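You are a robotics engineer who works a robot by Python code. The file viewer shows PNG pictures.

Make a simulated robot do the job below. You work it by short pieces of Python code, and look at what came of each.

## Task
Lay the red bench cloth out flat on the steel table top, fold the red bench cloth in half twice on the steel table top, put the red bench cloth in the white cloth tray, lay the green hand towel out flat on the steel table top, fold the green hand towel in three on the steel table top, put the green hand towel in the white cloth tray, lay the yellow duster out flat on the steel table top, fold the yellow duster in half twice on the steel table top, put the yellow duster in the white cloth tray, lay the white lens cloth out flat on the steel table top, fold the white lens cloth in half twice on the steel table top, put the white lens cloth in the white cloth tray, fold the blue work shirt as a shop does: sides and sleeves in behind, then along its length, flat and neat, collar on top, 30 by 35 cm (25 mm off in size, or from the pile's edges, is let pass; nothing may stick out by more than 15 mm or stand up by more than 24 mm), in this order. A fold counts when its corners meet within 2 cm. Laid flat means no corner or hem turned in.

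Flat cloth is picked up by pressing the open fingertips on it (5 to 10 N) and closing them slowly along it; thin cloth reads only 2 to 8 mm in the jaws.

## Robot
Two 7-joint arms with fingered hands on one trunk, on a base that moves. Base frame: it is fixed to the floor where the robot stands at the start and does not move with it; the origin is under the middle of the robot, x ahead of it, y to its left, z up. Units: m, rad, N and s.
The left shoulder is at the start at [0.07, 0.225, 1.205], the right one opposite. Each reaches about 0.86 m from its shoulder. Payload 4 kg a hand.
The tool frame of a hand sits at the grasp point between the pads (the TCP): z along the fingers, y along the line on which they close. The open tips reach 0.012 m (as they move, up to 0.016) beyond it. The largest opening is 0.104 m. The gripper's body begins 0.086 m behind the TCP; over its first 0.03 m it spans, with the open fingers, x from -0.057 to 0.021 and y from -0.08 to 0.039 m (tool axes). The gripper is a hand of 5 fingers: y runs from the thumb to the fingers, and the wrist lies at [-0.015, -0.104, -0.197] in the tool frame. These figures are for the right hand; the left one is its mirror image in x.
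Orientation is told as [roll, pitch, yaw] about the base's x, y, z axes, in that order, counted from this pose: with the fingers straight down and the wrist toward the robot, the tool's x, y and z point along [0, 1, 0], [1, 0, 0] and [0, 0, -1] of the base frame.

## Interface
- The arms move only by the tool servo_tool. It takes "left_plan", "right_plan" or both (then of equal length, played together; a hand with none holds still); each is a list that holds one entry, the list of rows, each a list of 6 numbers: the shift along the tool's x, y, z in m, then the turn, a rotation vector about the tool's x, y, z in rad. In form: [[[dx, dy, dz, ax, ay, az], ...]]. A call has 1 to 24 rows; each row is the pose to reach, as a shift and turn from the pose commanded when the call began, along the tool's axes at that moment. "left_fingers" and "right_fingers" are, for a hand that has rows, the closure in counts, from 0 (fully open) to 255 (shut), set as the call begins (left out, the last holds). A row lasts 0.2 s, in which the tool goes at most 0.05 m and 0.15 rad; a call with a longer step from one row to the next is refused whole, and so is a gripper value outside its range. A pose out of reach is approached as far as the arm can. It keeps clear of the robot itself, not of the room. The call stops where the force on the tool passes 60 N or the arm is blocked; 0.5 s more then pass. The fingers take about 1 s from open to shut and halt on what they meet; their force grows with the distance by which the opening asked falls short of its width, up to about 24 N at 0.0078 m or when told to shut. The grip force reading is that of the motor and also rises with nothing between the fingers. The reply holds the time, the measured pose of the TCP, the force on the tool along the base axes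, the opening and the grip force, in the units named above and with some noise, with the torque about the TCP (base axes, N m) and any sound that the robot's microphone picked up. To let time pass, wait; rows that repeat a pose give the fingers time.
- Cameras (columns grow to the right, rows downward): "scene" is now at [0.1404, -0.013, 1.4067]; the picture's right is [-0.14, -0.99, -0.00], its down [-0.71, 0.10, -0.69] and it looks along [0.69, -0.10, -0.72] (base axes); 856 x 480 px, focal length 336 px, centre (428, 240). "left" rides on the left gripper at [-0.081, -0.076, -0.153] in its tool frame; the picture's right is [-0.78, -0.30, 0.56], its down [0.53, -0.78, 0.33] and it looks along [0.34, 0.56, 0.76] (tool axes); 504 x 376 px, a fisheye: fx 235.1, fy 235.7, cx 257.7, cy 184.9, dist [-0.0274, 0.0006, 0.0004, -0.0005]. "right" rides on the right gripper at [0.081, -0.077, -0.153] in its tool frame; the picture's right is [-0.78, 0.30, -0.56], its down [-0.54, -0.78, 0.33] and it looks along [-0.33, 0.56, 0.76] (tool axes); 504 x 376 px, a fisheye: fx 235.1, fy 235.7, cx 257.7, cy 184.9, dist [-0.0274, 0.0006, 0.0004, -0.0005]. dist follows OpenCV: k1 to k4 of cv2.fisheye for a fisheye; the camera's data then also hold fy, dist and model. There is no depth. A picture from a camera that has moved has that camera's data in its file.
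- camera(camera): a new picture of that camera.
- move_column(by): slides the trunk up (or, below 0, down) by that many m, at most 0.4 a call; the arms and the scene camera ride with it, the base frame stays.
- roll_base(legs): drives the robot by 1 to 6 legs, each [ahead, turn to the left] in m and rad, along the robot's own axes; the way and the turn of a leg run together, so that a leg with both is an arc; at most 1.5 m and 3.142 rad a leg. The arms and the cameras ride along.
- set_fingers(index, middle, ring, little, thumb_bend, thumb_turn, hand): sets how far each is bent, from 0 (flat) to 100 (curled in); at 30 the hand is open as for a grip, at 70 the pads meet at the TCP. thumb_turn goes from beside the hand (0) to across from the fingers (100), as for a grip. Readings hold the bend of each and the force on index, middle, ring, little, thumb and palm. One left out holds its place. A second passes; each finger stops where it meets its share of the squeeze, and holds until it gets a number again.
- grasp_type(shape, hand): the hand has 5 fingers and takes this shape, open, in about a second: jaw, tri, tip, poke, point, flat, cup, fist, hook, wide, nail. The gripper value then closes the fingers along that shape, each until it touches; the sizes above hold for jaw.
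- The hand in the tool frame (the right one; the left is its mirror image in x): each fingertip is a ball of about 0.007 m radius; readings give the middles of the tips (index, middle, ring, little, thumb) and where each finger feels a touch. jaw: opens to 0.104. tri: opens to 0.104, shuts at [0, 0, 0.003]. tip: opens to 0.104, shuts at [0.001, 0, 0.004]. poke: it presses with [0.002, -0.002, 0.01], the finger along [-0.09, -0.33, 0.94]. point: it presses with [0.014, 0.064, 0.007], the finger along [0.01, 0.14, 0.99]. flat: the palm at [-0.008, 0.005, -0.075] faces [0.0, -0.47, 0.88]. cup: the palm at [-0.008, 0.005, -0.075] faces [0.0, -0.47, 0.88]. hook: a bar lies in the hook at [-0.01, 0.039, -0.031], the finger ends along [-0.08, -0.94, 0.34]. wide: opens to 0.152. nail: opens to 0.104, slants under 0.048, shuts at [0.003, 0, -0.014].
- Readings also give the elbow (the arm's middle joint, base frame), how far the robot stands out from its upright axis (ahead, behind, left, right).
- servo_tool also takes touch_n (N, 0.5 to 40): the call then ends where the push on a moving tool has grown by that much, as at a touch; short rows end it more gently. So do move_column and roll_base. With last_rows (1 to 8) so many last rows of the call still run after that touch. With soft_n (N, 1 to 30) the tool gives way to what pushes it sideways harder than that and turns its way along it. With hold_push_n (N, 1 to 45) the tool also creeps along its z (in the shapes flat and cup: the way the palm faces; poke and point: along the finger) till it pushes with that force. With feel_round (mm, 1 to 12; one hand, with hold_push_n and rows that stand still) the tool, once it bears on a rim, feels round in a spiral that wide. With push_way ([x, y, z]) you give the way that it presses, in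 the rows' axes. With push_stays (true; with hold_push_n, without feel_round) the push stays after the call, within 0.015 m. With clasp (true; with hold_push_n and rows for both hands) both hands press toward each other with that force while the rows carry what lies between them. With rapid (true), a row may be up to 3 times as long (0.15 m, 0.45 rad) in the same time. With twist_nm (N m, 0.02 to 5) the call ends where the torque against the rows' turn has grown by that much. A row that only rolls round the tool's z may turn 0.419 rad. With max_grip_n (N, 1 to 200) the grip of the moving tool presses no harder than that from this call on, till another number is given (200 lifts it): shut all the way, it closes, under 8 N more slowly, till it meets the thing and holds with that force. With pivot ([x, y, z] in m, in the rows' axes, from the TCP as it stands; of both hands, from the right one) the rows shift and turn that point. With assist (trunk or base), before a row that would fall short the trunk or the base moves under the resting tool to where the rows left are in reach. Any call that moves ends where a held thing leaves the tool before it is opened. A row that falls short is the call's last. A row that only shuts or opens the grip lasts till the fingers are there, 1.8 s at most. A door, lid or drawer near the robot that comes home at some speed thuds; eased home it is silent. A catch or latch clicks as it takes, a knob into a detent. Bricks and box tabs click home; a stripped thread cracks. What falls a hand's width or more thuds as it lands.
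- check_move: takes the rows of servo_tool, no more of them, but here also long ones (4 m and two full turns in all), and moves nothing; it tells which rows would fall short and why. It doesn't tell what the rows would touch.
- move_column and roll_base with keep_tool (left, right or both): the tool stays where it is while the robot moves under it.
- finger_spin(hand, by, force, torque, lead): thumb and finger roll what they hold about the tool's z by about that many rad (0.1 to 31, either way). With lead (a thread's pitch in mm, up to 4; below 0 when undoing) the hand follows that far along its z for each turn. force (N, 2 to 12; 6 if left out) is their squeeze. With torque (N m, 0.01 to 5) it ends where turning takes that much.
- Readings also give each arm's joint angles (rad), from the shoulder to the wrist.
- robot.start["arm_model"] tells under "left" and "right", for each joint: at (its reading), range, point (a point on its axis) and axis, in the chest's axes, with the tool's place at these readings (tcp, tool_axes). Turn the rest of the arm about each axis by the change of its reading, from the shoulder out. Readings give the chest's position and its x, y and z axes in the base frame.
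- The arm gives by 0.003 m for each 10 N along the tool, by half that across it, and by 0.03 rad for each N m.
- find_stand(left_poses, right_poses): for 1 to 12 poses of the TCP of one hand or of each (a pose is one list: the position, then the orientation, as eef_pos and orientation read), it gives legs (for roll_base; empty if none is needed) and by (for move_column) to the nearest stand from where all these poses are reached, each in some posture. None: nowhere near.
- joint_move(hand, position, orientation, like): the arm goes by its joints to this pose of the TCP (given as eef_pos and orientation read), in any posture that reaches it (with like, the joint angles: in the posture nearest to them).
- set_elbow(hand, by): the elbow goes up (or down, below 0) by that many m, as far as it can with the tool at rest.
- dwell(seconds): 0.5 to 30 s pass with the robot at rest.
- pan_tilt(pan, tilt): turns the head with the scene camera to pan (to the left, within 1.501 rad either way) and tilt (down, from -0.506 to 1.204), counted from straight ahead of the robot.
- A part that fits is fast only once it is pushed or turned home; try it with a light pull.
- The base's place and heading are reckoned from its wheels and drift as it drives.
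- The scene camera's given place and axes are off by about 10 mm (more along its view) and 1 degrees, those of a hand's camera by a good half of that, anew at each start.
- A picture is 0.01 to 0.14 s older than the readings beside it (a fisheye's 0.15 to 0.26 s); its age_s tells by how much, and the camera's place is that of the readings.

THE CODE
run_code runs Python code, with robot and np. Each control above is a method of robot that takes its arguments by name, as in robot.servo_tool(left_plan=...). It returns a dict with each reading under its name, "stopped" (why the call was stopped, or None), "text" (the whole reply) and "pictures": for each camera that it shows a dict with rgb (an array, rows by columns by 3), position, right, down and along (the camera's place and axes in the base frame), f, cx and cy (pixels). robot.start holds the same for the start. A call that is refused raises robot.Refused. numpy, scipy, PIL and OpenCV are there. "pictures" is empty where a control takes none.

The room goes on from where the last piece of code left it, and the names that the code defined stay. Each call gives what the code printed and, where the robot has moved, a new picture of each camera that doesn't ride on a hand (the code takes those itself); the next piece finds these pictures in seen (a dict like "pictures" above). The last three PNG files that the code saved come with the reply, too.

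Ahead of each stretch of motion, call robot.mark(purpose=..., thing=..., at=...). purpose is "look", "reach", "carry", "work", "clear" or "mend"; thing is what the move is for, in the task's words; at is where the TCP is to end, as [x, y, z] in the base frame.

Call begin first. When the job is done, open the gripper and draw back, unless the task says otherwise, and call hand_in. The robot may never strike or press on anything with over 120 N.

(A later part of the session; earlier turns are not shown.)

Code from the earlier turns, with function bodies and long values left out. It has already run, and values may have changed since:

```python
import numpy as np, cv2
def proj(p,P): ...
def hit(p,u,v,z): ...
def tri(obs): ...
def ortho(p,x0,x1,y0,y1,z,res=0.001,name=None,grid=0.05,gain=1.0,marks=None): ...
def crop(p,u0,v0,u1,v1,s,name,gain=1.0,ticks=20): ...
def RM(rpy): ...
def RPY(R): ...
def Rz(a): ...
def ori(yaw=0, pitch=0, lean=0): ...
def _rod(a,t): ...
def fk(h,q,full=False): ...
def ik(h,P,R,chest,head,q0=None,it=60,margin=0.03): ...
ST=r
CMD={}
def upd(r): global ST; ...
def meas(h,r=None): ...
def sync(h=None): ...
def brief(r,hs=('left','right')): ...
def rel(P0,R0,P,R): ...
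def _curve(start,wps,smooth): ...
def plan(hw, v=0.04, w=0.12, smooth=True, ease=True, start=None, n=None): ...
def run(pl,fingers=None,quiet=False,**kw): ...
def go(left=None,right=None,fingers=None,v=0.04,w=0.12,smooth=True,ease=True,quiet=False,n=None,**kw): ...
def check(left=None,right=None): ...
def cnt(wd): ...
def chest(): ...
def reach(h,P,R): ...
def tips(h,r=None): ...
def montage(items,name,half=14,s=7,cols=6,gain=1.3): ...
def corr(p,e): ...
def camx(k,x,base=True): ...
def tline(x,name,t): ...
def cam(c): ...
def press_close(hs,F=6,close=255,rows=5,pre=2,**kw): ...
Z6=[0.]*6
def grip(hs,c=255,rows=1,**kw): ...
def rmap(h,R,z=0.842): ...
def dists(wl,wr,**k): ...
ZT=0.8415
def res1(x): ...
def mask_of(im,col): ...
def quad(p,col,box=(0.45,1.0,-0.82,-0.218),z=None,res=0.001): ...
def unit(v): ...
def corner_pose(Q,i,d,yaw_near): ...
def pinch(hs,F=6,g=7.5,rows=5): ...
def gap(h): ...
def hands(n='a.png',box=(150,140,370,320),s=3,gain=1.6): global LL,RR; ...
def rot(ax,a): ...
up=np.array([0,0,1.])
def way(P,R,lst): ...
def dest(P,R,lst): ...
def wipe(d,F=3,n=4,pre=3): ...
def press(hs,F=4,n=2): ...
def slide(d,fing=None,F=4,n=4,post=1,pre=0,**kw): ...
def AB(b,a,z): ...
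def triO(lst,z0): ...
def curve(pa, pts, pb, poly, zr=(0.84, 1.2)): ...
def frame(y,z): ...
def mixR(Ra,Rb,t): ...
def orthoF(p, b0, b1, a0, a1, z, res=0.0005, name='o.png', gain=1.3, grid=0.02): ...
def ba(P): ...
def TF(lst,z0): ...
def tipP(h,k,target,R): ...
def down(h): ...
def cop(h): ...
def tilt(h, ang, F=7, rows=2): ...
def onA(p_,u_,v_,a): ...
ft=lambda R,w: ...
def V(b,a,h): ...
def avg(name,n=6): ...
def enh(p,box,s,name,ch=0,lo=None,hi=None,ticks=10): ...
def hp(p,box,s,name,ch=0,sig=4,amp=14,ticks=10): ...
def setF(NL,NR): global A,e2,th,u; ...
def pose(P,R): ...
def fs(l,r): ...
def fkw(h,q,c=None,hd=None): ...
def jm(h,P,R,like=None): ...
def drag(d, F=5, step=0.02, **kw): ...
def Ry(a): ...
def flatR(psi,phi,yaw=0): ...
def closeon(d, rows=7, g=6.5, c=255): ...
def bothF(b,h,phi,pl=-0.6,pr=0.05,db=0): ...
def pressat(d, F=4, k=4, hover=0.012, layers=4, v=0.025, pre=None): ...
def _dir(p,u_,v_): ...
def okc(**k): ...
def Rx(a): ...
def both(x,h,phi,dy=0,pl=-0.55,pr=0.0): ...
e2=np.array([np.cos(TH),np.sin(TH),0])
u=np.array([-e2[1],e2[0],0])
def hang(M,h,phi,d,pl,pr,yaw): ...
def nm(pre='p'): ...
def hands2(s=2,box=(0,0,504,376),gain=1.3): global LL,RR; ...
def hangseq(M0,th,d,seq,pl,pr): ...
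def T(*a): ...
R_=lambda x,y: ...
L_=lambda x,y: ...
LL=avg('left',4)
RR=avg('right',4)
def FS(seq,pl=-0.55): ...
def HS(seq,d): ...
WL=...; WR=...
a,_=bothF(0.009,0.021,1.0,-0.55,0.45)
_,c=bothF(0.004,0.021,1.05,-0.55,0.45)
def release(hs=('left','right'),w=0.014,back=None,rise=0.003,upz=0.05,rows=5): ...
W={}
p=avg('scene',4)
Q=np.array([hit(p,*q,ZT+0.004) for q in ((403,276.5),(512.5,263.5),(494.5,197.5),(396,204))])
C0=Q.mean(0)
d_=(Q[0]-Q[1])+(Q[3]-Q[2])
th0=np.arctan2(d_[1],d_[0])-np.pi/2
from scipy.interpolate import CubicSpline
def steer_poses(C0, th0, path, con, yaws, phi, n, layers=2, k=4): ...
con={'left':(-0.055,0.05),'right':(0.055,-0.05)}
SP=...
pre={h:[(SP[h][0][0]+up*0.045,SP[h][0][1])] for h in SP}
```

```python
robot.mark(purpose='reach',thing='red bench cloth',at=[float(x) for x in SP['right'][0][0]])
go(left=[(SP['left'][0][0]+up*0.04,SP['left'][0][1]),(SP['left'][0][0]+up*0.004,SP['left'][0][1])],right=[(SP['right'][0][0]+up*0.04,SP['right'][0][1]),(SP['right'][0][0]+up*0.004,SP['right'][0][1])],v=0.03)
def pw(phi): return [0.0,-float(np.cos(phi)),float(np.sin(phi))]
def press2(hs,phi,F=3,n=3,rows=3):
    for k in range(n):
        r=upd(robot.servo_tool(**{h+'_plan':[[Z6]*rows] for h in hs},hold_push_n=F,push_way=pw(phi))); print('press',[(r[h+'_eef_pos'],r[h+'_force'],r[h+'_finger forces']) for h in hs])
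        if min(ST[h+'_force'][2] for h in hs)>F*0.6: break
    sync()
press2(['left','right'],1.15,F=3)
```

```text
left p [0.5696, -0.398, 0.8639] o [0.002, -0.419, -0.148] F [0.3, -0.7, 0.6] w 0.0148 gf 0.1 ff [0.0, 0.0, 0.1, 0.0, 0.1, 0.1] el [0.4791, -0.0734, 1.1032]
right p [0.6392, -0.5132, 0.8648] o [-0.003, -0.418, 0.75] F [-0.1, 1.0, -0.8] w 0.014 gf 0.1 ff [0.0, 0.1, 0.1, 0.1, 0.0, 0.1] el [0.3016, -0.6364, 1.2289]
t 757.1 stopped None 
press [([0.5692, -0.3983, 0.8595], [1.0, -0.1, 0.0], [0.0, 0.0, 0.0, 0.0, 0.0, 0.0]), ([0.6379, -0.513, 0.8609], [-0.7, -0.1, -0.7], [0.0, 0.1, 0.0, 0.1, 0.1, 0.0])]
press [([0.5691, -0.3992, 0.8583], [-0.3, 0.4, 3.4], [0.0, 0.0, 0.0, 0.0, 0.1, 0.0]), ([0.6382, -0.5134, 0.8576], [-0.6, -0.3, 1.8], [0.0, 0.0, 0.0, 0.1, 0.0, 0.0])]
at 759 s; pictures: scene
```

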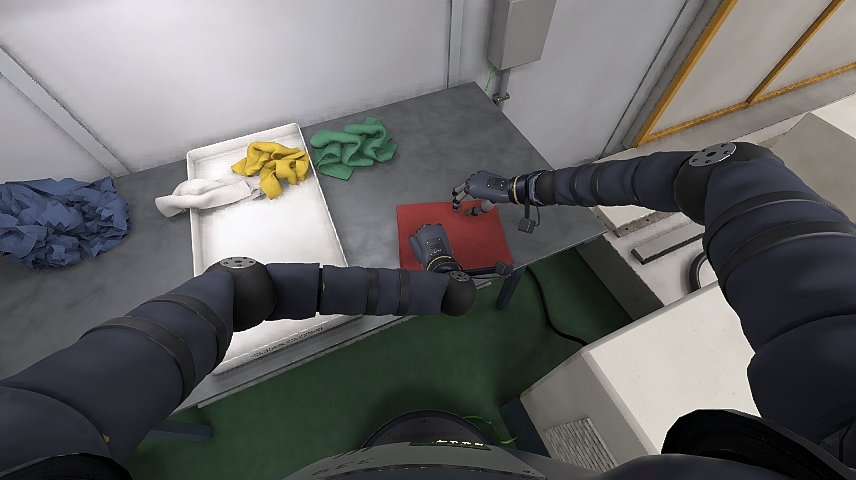

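```python
def steer(SP,i0,i1,phi,F=3):
    a={h+'_plan':[[rel(*SP[h][i0],*SP[h][i]) for i in range(i0+1,i1+1)]] for h in SP}
    r=upd(robot.servo_tool(**a,hold_push_n=F,push_way=pw(phi))); brief(r,list(SP)); sync(); return r
robot.mark(purpose='work',thing='red bench cloth',at=[float(x) for x in SP['right'][-1][0]])
steer(SP,0,10,1.15)
print(SP['left'][10][0],SP['right'][10][0])
hands2(s=1.9); p=cam('scene'); crop(p,320,160,560,340,4,nm('c'))
```

```text
left p [0.623, -0.3227, 0.8592] o [0.003, -0.421, -0.764] F [-1.0, 0.3, 3.8] w 0.0141 gf 0.0 ff [0.0, 0.0, 0.0, 0.0, 0.1, 0.0] el [0.5295, 0.0711, 1.1613]
right p [0.5772, -0.4472, 0.8585] o [0.0, -0.429, 0.135] F [-0.2, 0.2, 3.4] w 0.0139 gf 0.0 ff [0.1, 0.0, 0.0, 0.0, 0.0, 0.0] el [0.108, -0.5691, 1.0343]
t 761.7 stopped None 
[ 0.6236 -0.3211  0.8595] [ 0.5782 -0.4504  0.8597]
at 762 s; pictures: scene, h23.png, c24.png
```

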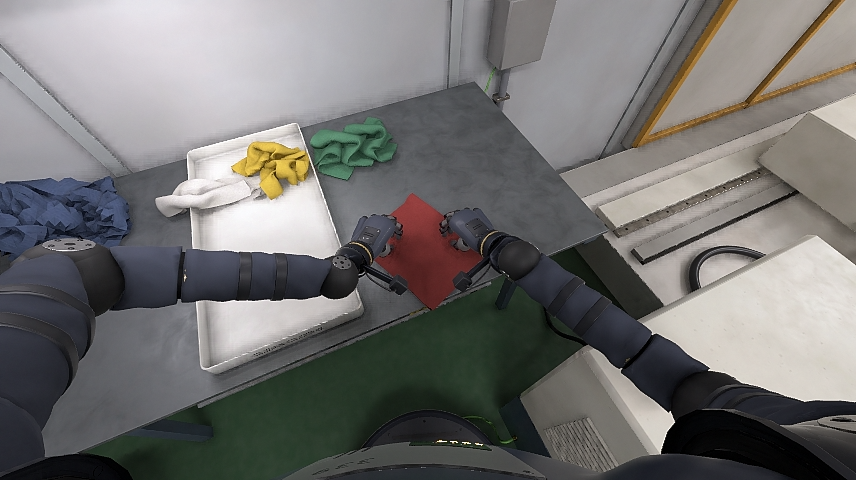

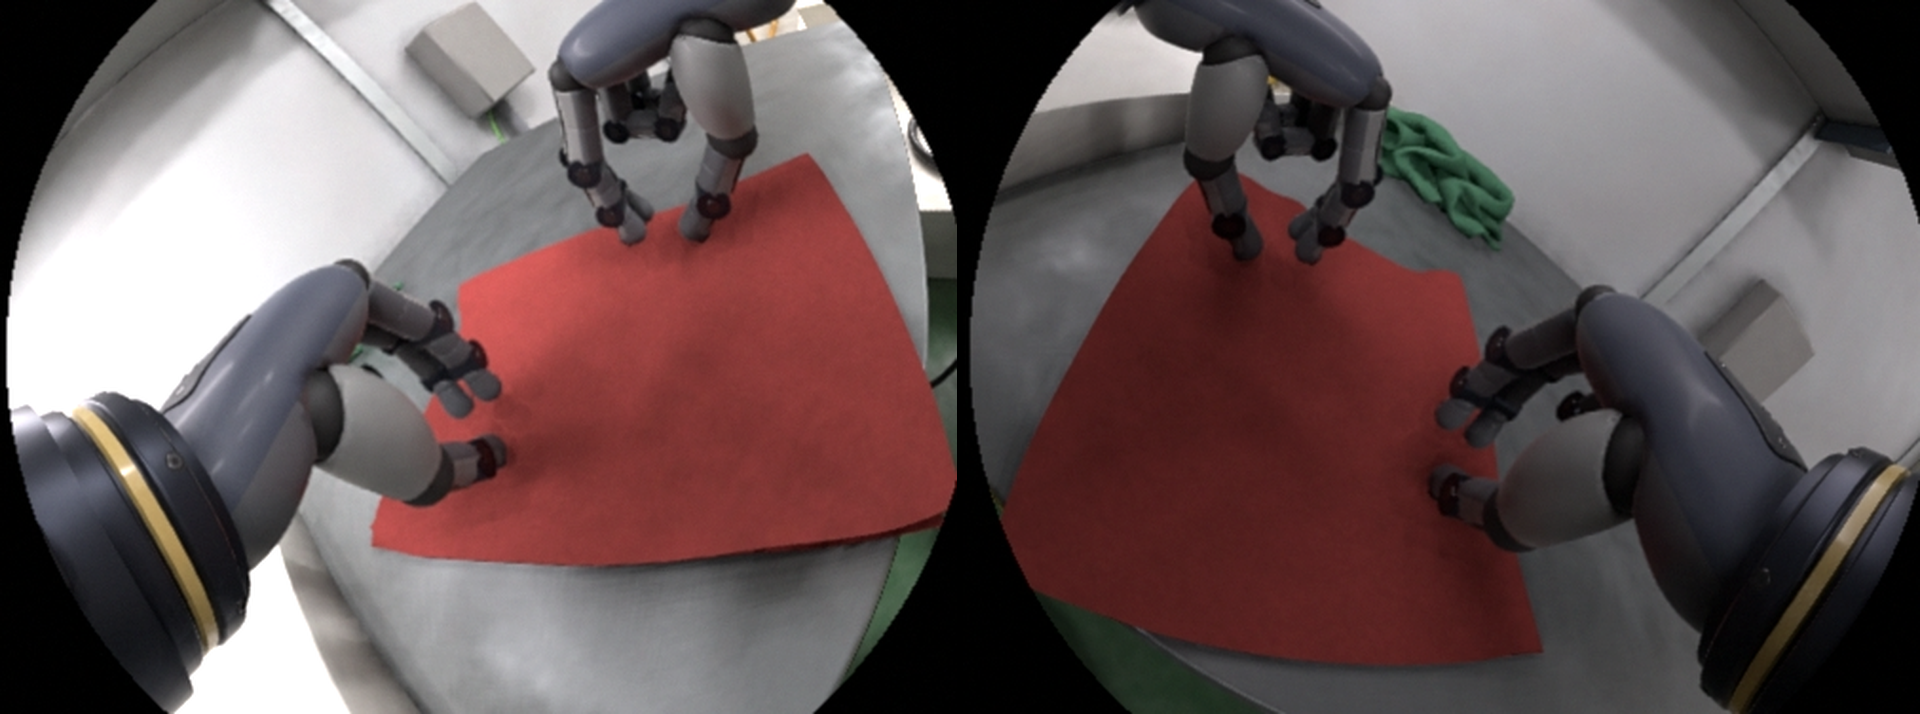

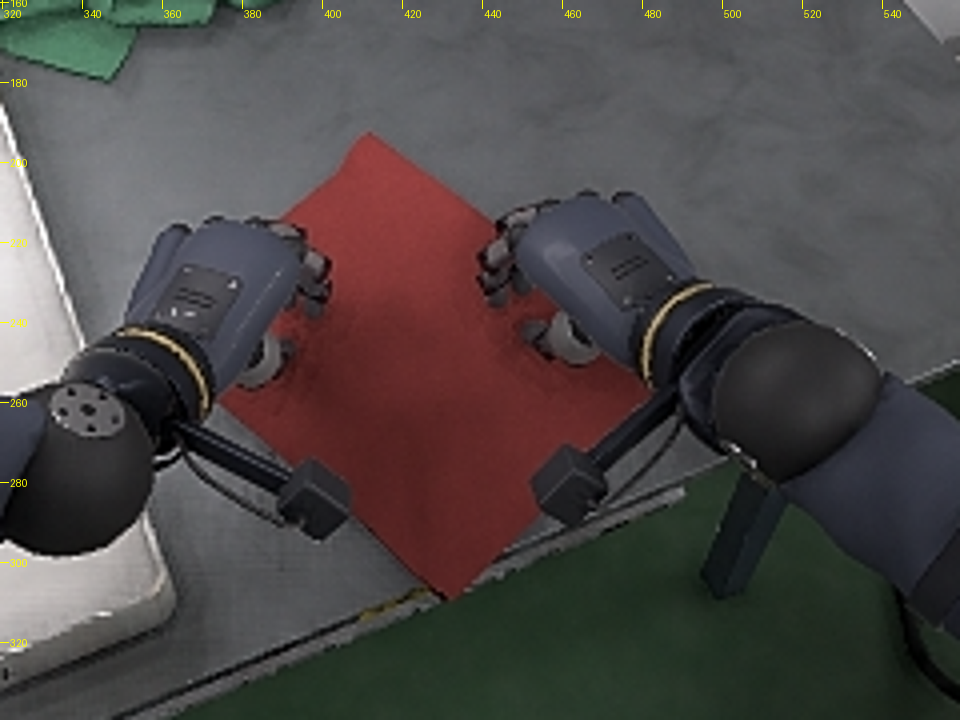

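```python
SP2=steer_poses(C0,th0,[(0.603,-0.40,-0.98),(0.5405,-0.345,-np.pi/2)],con,{'left':(-0.15,-1.05),'right':(0.135,0.135)},1.15,16)
steer(SP2,10,16,1.15)
hands2(s=1.9); p=cam('scene'); crop(p,320,180,560,360,4,nm('c'))
```

```text
left p [0.5959, -0.3028, 0.8582] o [0.001, -0.423, -1.046] F [0.2, -0.3, 2.7] w 0.0147 gf 0.0 ff [0.0, 0.1, 0.0, 0.1, 0.1, 0.0] el [0.5204, 0.1116, 1.175]
right p [0.5022, -0.3947, 0.859] o [0.0, -0.429, 0.133] F [0.2, -0.7, 3.1] w 0.0128 gf 0.2 ff [0.0, 0.0, 0.0, 0.1, 0.0, 0.0] el [0.0337, -0.5311, 1.0205]
t 763.3 stopped None
at 764 s; pictures: scene, h25.png, c26.png
```

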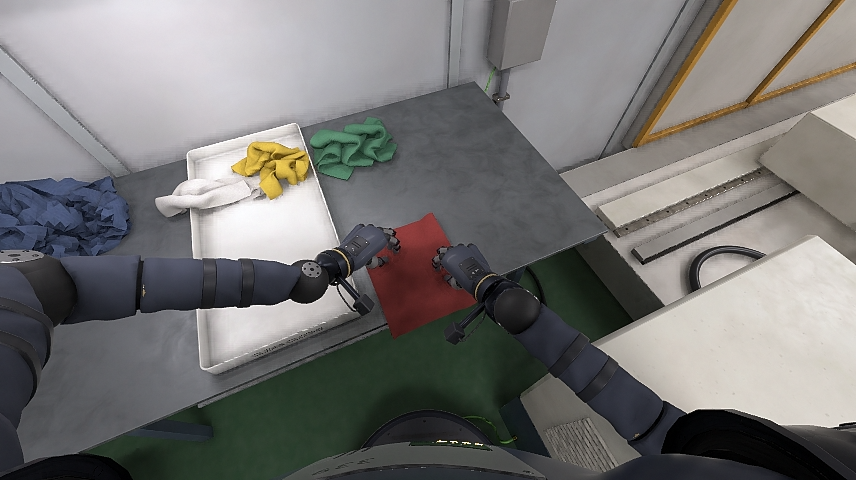

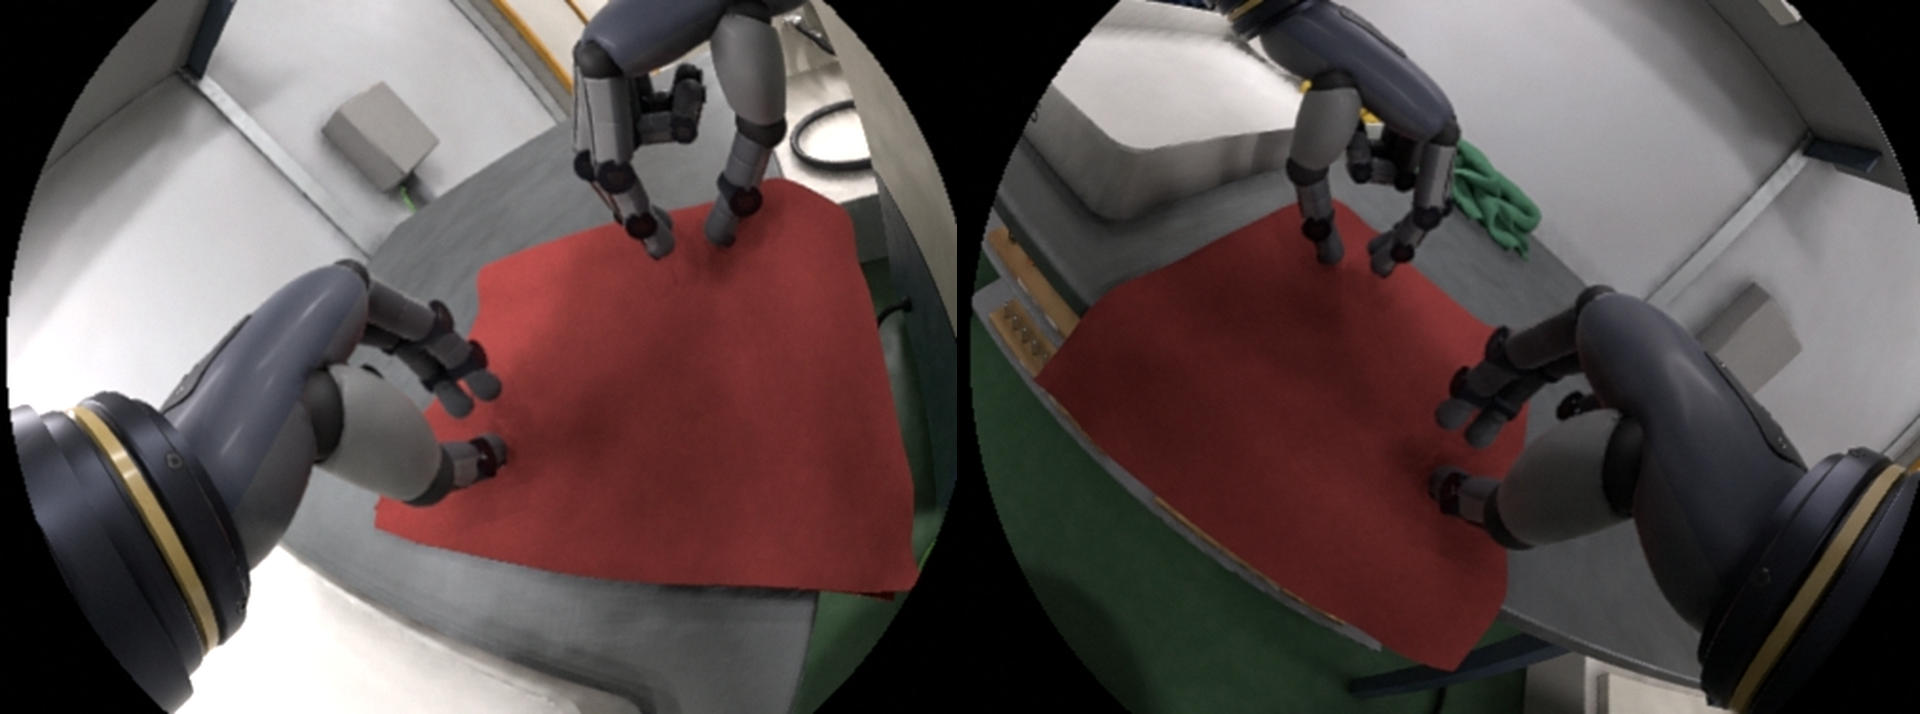

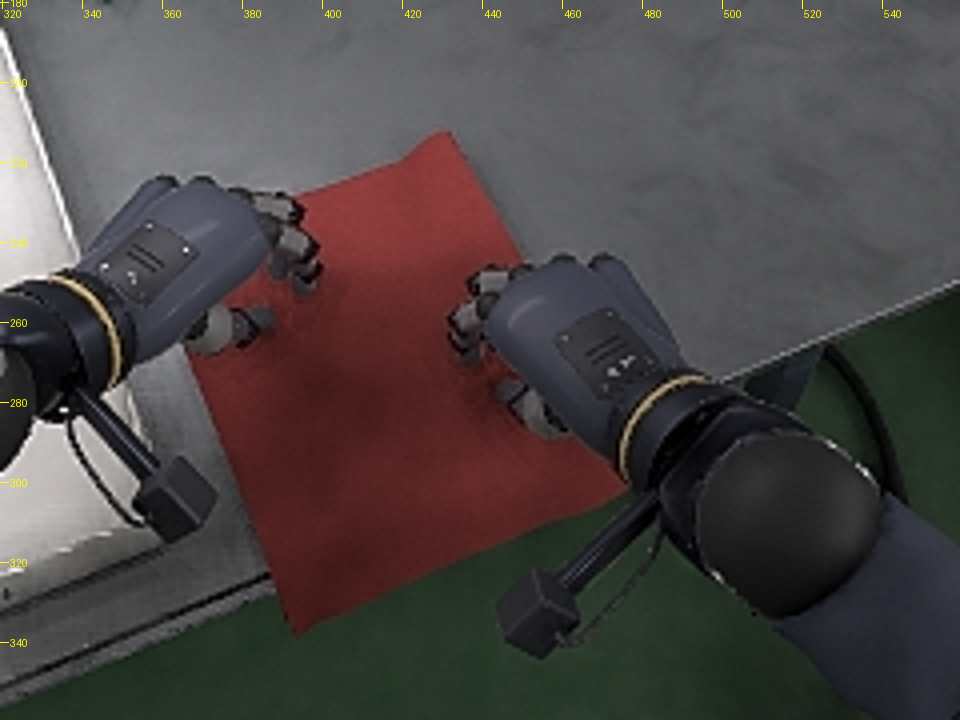

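```python
p=avg('scene',3)
R_=lambda x,y:(RR,(x-963)/1.9,y/1.9); L_=lambda x,y:(LL,x/1.9,y/1.9)
def T(*a):
    P,res=tri(list(a)); print(np.round(P,4),res); return P
CL=T((p,394,338.5),L_(914,588),R_(1036,383))
CR=T(L_(850,213),R_(1457,671))
print('lower left corner',hit(LL,893/1.9,600/1.9,0.825))
print('edge pts',hit(LL,817/1.9,592/1.9,ZT+0.003),hit(RR,(1504-963)/1.9,600/1.9,ZT+0.003))
print('far',hit(p,431,212,ZT+0.008),hit(LL,376/1.9,527/1.9,ZT+0.003))
print(ST['right_joint angles'],ST['left_joint angles'])
```

```text
[ 0.4238 -0.2454  0.8251] [0.0012, 0.0007, 0.0008]
[ 0.4238 -0.4377  0.8132] [0.0057, 0.0057]
lower left corner [ 0.4306 -0.242   0.825 ]
edge pts [ 0.4544 -0.2426  0.8445] [ 0.4535 -0.4381  0.8445]
far [ 0.6702 -0.4406  0.8495] [ 0.6568 -0.2449  0.8445]
[-0.059, 0.45, -0.639, 1.881, -0.047, -0.518, 0.419] [1.011, 0.672, -1.913, 1.686, -0.592, -0.515, 1.864]
at 764 s; pictures: none, as the robot has not moved
```

```python
P,R=meas('right')
robot.mark(purpose='reach',thing='red bench cloth',at=[0.434,-0.423,0.825])
w=[(P+up*0.042,R),(np.array([0.41,-0.41,0.905]),flatR(0,0.7,0.05)),(np.array([0.378,-0.423,0.835]),flatR(-0.05,0.25)),(np.array([0.434,-0.423,0.826]),flatR(-0.05,0.2))]
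print(okc(right=w))
if okc(right=w):
    go(right=w[:1],v=0.02,quiet=True)
    go(right=w[1:],fingers={'right':cnt(0.055)},v=0.03)
    hands2(s=1.9)
```

```text
True
right p [0.4342, -0.424, 0.8248] o [-0.086, -1.362, 0.038] F [0.1, 0.0, -0.4] w 0.0525 gf 0.1 ff [0.0, 0.0, 0.0, 0.1, 0.0, 0.1] el [0.0164, -0.4012, 0.9983]
t 767.8 stopped None
at 768 s; pictures: scene, h27.png
```

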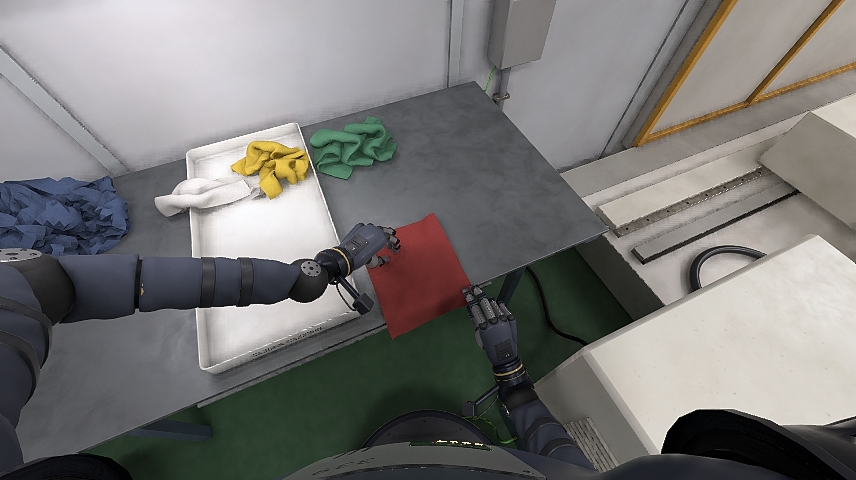

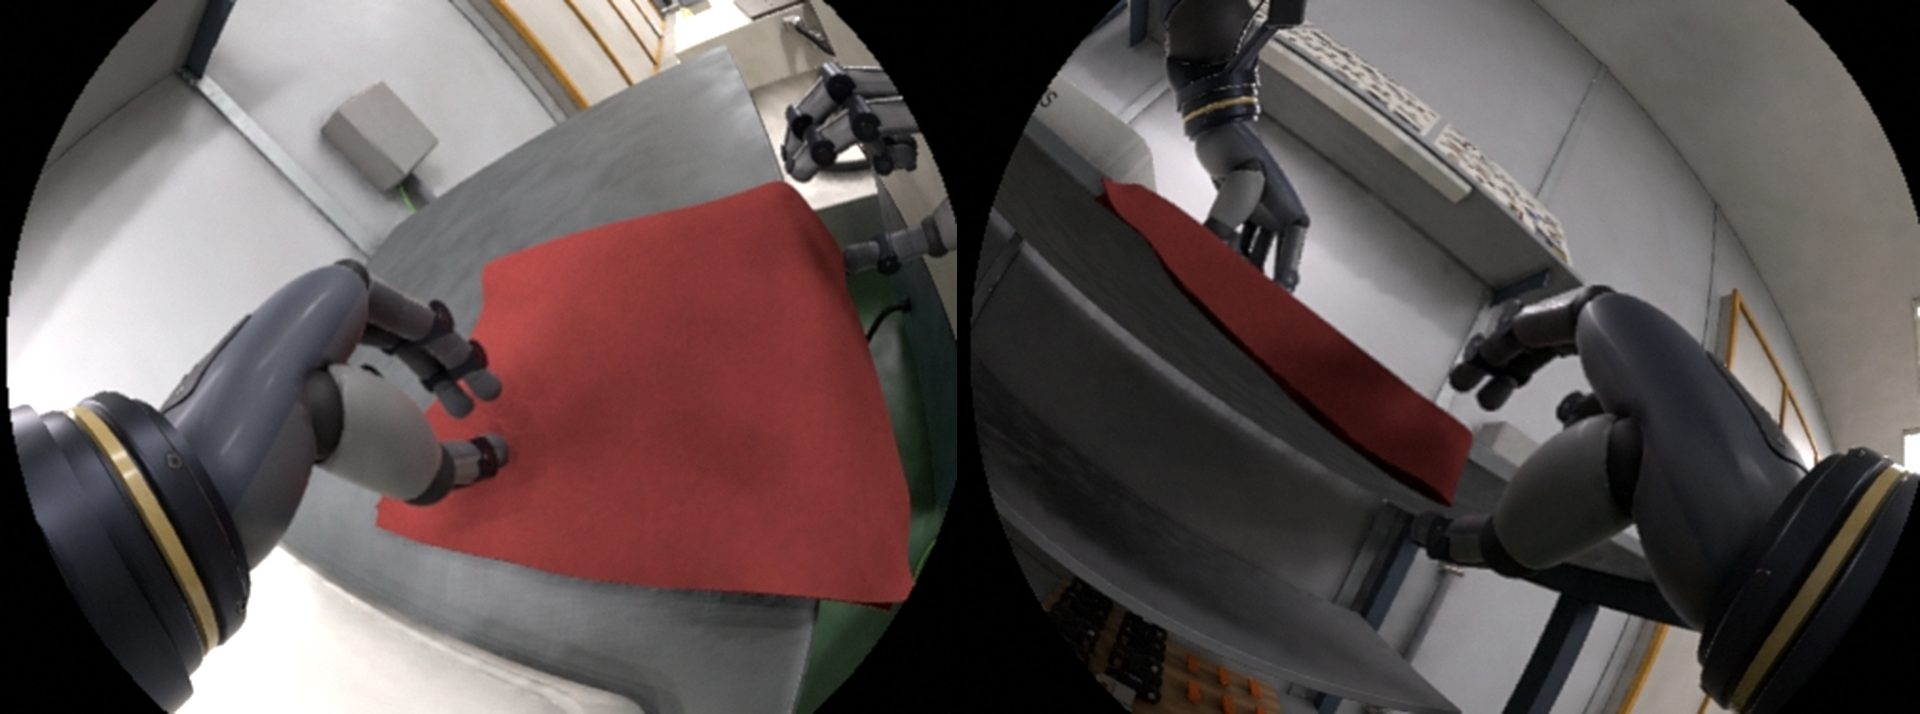

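```python
def hitp(p,uu,vv,ax,val):
    o=np.array(p['position']); d=hit(p,uu,vv,o[2]-0.1)-o
    pr=proj(p,np.array([o+d]))[0]
    if abs(pr[0]-uu)+abs(pr[1]-vv)>3: d=-d
    return o+d*(val-o[ax])/d[ax]
print(hitp(*R_(1450,505),1,-0.438),hitp(*L_(843,258),1,-0.438)); T(R_(1450,505),L_(843,258))
print(tips('right'))
```

```text
[ 0.4454 -0.438   0.8026] [ 0.4313 -0.438   0.7776]
[ 0.4301 -0.4239  0.7965] [0.0057, 0.0057]
[[ 0.4453 -0.415   0.8561]
 [ 0.4448 -0.4325  0.8573]
 [ 0.3783 -0.4461  0.83  ]
 [ 0.3699 -0.4563  0.8302]
 [ 0.4298 -0.4239  0.7893]]
at 768 s; pictures: none, as the robot has not moved
```

```python
Rr=CMD['right'][1]
go(right=[(np.array([0.44,-0.423,0.821]),Rr),(np.array([0.458,-0.423,0.822]),Rr)],fingers={'right':cnt(0.064)},v=0.015,quiet=True)
print(tips('right')[[0,1,4]],ST['right_force'])
go(right=[(np.array([0.447,-0.423,0.830]),Rr),(np.array([0.438,-0.423,0.841]),Rr)],fingers={'right':cnt(0.026)},n=5)
print(tips('right')[[0,1,4]])
hands2(s=1.9)
```

```text
[[ 0.4705 -0.414   0.8574]
 [ 0.4693 -0.4327  0.8573]
 [ 0.4519 -0.4241  0.7801]] [0.6, 0.3, -0.7]
right p [0.4377, -0.4253, 0.8401] o [-0.084, -1.362, 0.036] F [0.2, -0.3, 0.9] w 0.0275 gf 0.0 ff [0.0, 0.0, 0.0, 0.1, 0.2, 0.0] el [0.0083, -0.3958, 0.9976]
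t 770.2 stopped None 
[[ 0.4458 -0.4168  0.8596]
 [ 0.4451 -0.4347  0.8591]
 [ 0.4362 -0.4252  0.819 ]]
at 770 s; pictures: scene, h28.png
```

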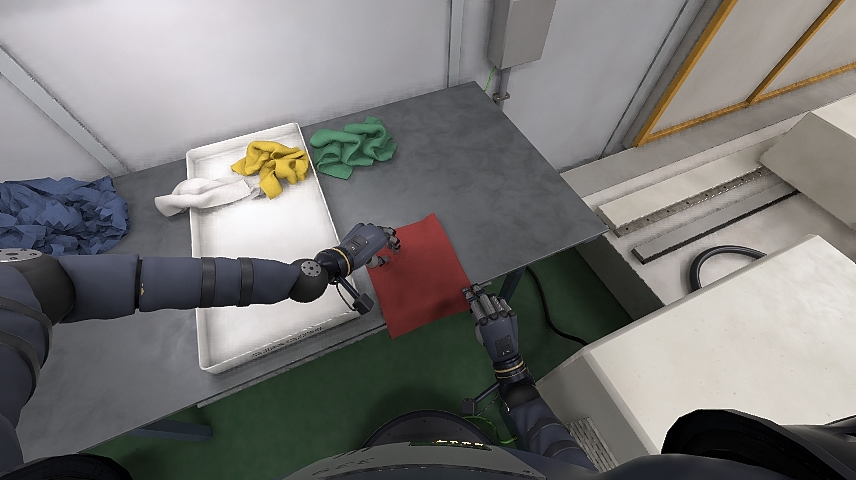

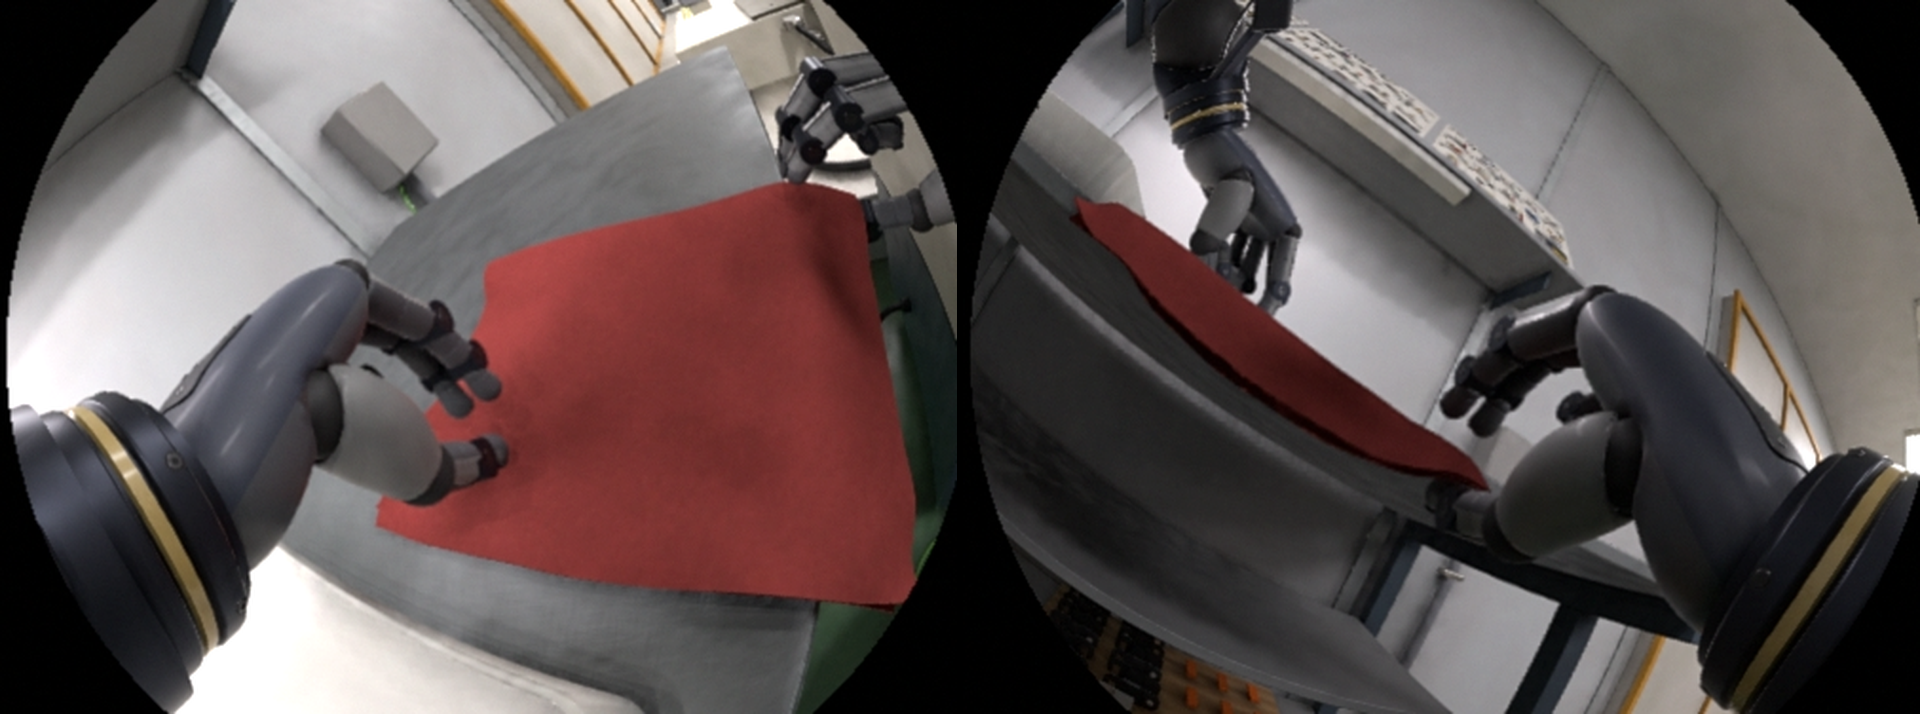

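```python
closeon({'right':[[0.431,-0.423,0.847]]},rows=7,g=6.5)
P,R=meas('left')
robot.mark(purpose='reach',thing='red bench cloth',at=[0.45,-0.262,0.823])
Rl=flatR(-0.6,0.2)
w=[(P+up*0.045,R),(np.array([0.50,-0.285,0.925]),flatR(-0.3,0.9,-0.5)),(np.array([0.405,-0.255,0.90]),flatR(-0.55,0.55,-0.1)),(np.array([0.385,-0.245,0.826]),Rl),(np.array([0.448,-0.263,0.821]),Rl)]
print(okc(left=w))
if okc(left=w) and min(gap('right'))>0.0125:
    go(left=w[:1],v=0.02,quiet=True)
    go(left=w[1:],fingers={'left':cnt(0.064)},v=0.03)
    hands2(s=1.9); print(tips('left')[[0,1,4]])
```

```text
right p [0.4305, -0.4231, 0.8477] o [-0.084, -1.362, 0.036] F [0.2, -0.4, 0.7] w 0.0 gf 6.1 ff [0.1, 0.0, 0.1, 0.0, 0.1, 0.0] el [-0.0004, -0.3959, 1.0009]
t 772.1 stopped None 
right gap [0.0187, 0.0168]
True
left p [0.448, -0.2648, 0.8188] o [-0.614, -1.368, 0.016] F [0.2, -0.1, 0.2] w 0.0629 gf 0.0 ff [0.0, 0.0, 0.0, 0.1, 0.1, 0.0] el [0.3127, 0.0395, 0.9969]
t 777.9 stopped None 
[[ 0.4542 -0.2737  0.8572]
 [ 0.4631 -0.2609  0.8546]
 [ 0.4425 -0.2663  0.7785]]
at 778 s; pictures: scene, h29.png
```

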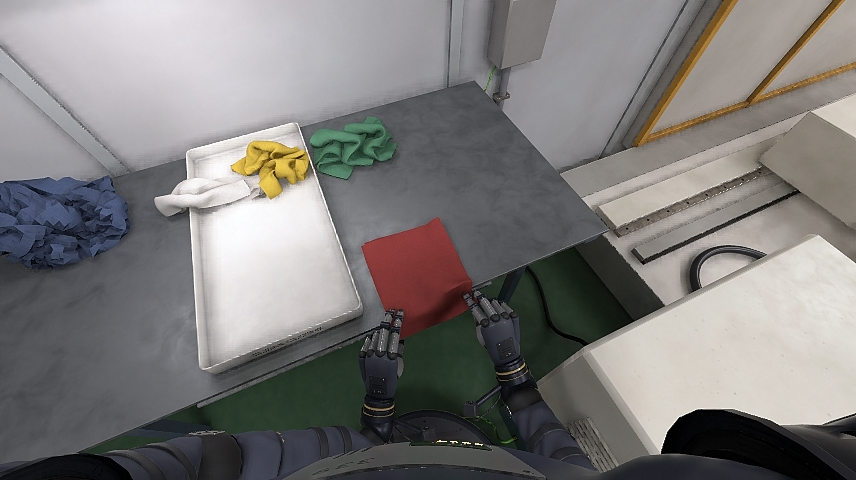

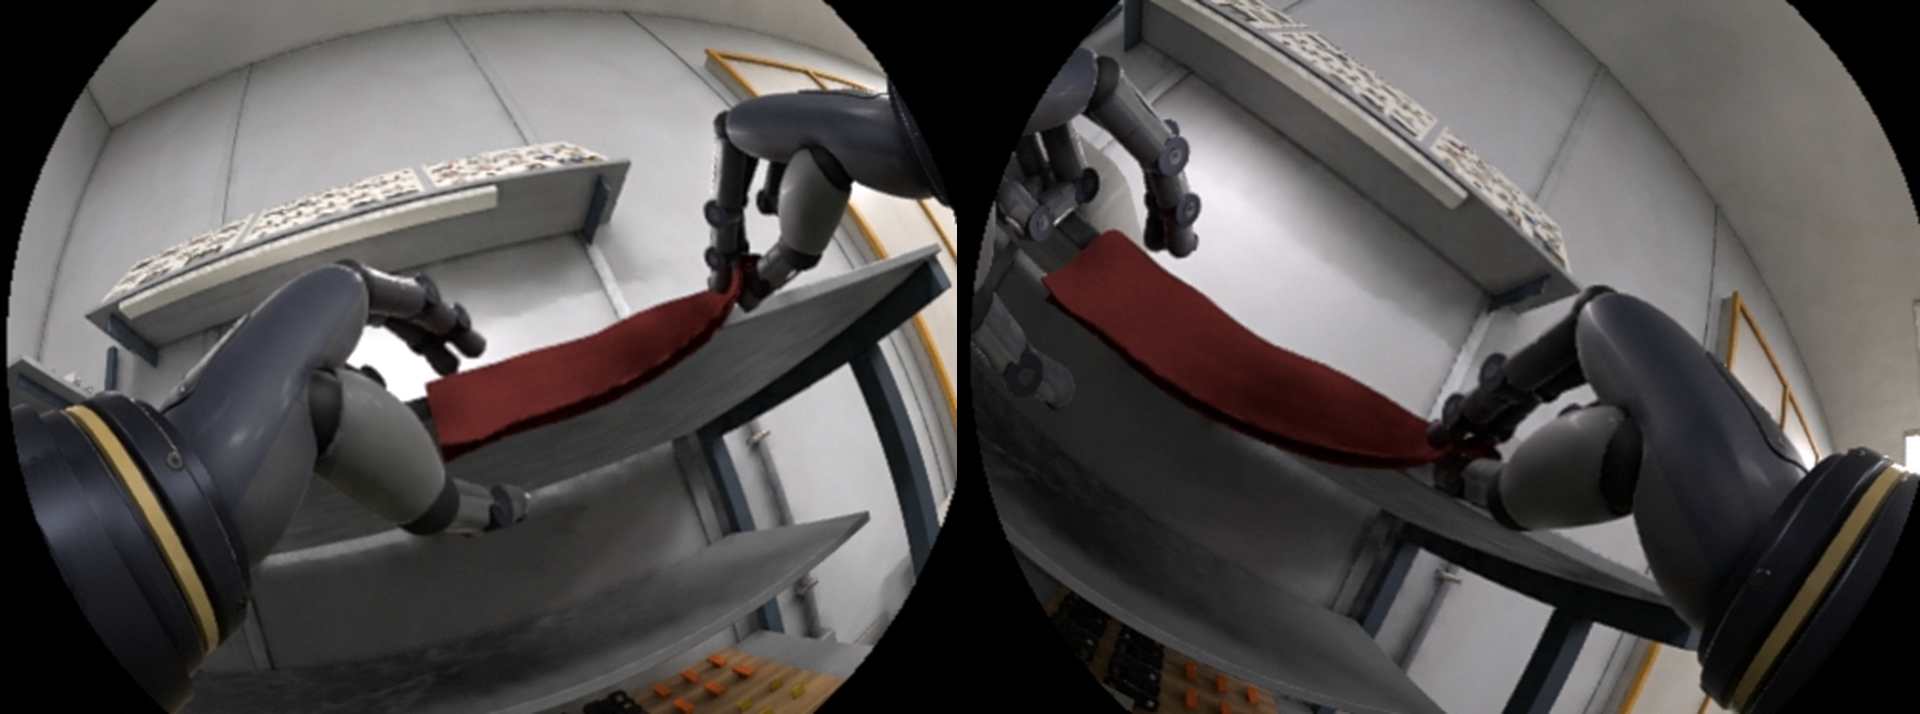

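```python
a=T(L_(441,447),R_(1043,279)); b=T(L_(447,461),R_(1051,302)); T(L_(427,383),R_(1112,231))
yl=float(a[1]-0.015)
if 0.41<a[0]<0.445:
    go(left=[(np.array([0.444,yl,0.830]),Rl),(np.array([0.437,yl,0.841]),Rl)],fingers={'left':cnt(0.026)},n=5,quiet=True)
    closeon({'left':[[0.432,yl,0.847]]},rows=7,g=6.5)
    hands2(s=4,box=(170,170,370,330),gain=1.8); crop(RR,0,90,130,200,7,nm('c'),gain=2)
```

```text
[ 0.4253 -0.2476  0.806 ] [0.0001, 0.0001]
[ 0.4411 -0.2485  0.8023] [0.0006, 0.0006]
[ 0.4484 -0.2491  0.8411] [0.0005, 0.0005]
left p [0.432, -0.2644, 0.847] o [-0.608, -1.37, 0.015] F [-1.2, -0.6, -0.3] w 0.0 gf 6.7 ff [0.0, 0.1, 0.0, 0.1, 0.0, 0.1] el [0.3179, 0.0674, 1.0037]
t 781.4 stopped None 
left gap [0.0171, 0.0172]
at 782 s; pictures: scene, h30.png, c31.png
```

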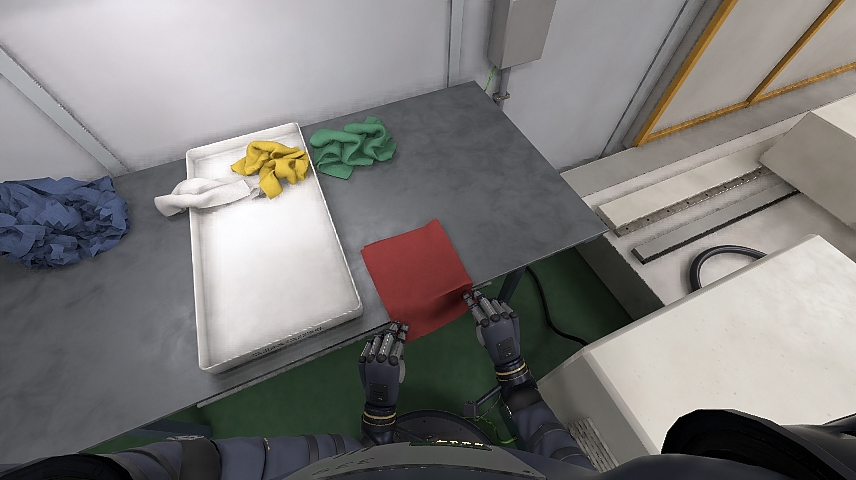

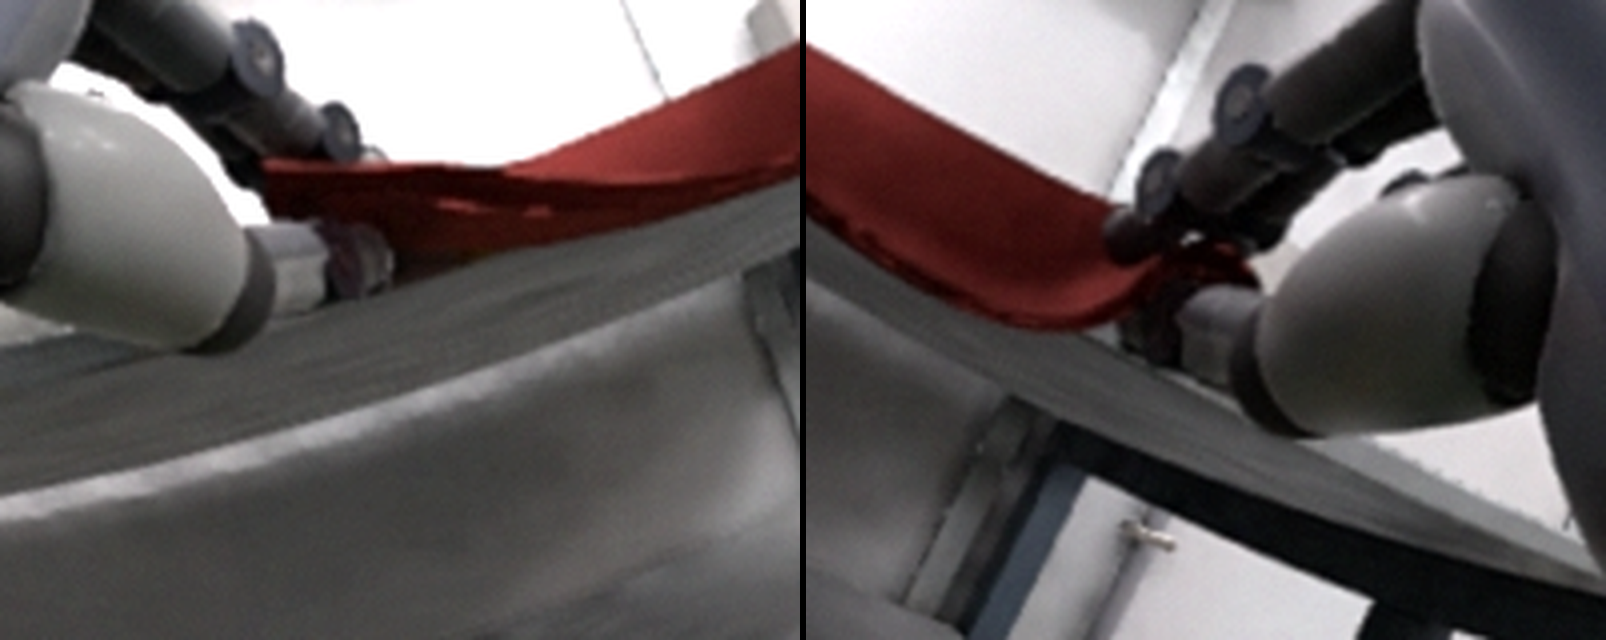

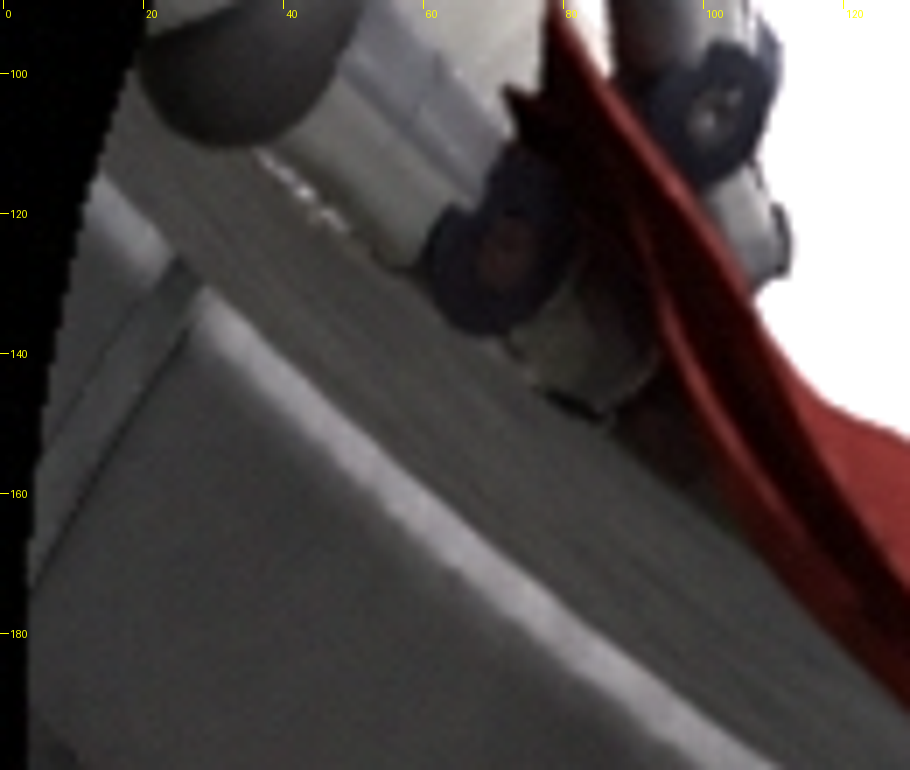

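```python
def BS(seq,yl,yr,pl=-0.6,pr=-0.05):
    WL=[];WR=[]
    for x,h_,ph,dy in seq:
        WL.append((np.array([x,yl+dy,ZT+h_]),flatR(pl,ph))); WR.append((np.array([x,yr+dy,ZT+h_]),flatR(pr,ph)))
    return WL,WR
s1=[(0.432,0.05,0.35,0),(0.44,0.14,0.6,-0.01),(0.432,0.232,0.75,-0.018),(0.43,0.185,0.8,-0.018)]
s2=[(0.49,0.145,0.9,-0.018),(0.56,0.11,1.0,-0.018),(0.625,0.098,1.0,-0.018)]
W1=BS(s1,-0.264,-0.423); W2=BS(s2,-0.264,-0.423)
print(okc(left=W1[0],right=W1[1]),okc(left=W1[0]+W2[0],right=W1[1]+W2[1]))
r=check(left=W1[0]+W2[0],right=W1[1]+W2[1])
```

```text
True True
every row is in reach
left fingertips at the last pose, as now bent (base frame): [[0.624, -0.293, 0.942], [0.631, -0.28, 0.933], [0.6, -0.229, 0.966], [0.601, -0.216, 0.965], [0.616, -0.286, 0.93]]
right fingertips at the last pose, as now bent (base frame): [[0.631, -0.433, 0.936], [0.631, -0.451, 0.935], [0.586, -0.464, 0.992], [0.582, -0.476, 0.996], [0.619, -0.443, 0.929]]
at 782 s; pictures: scene
```

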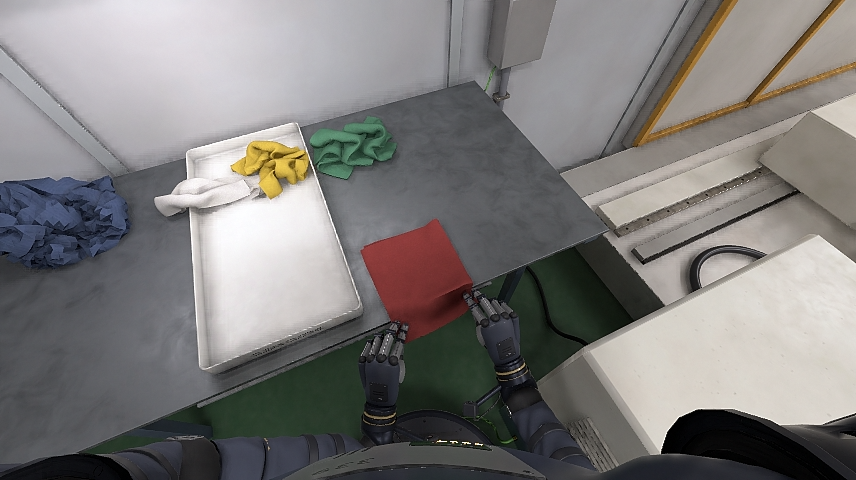

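```python
robot.mark(purpose='work',thing='red bench cloth',at=[float(x) for x in W2[1][-1][0]])
go(left=W1[0],right=W1[1],v=0.025)
hands2(s=1.9); print(gap('left'),gap('right'))
```

```text
left p [0.4314, -0.2831, 1.027] o [-0.602, -0.771, -0.002] F [0.4, 0.3, 0.2] w 0.0 gf 6.8 ff [0.1, 0.1, 0.0, 0.0, 0.0, 0.1] el [0.3461, 0.135, 1.0321]
right p [0.4298, -0.4424, 1.0248] o [-0.052, -0.772, -0.001] F [0.2, -0.4, 0.3] w 0.0 gf 6.3 ff [0.0, 0.0, 0.0, 0.1, 0.0, 0.0] el [-0.0908, -0.4391, 1.042]
t 785.2 stopped None 
[0.0158, 0.0161] [0.0153, 0.0148]
at 786 s; pictures: scene, h32.png
```

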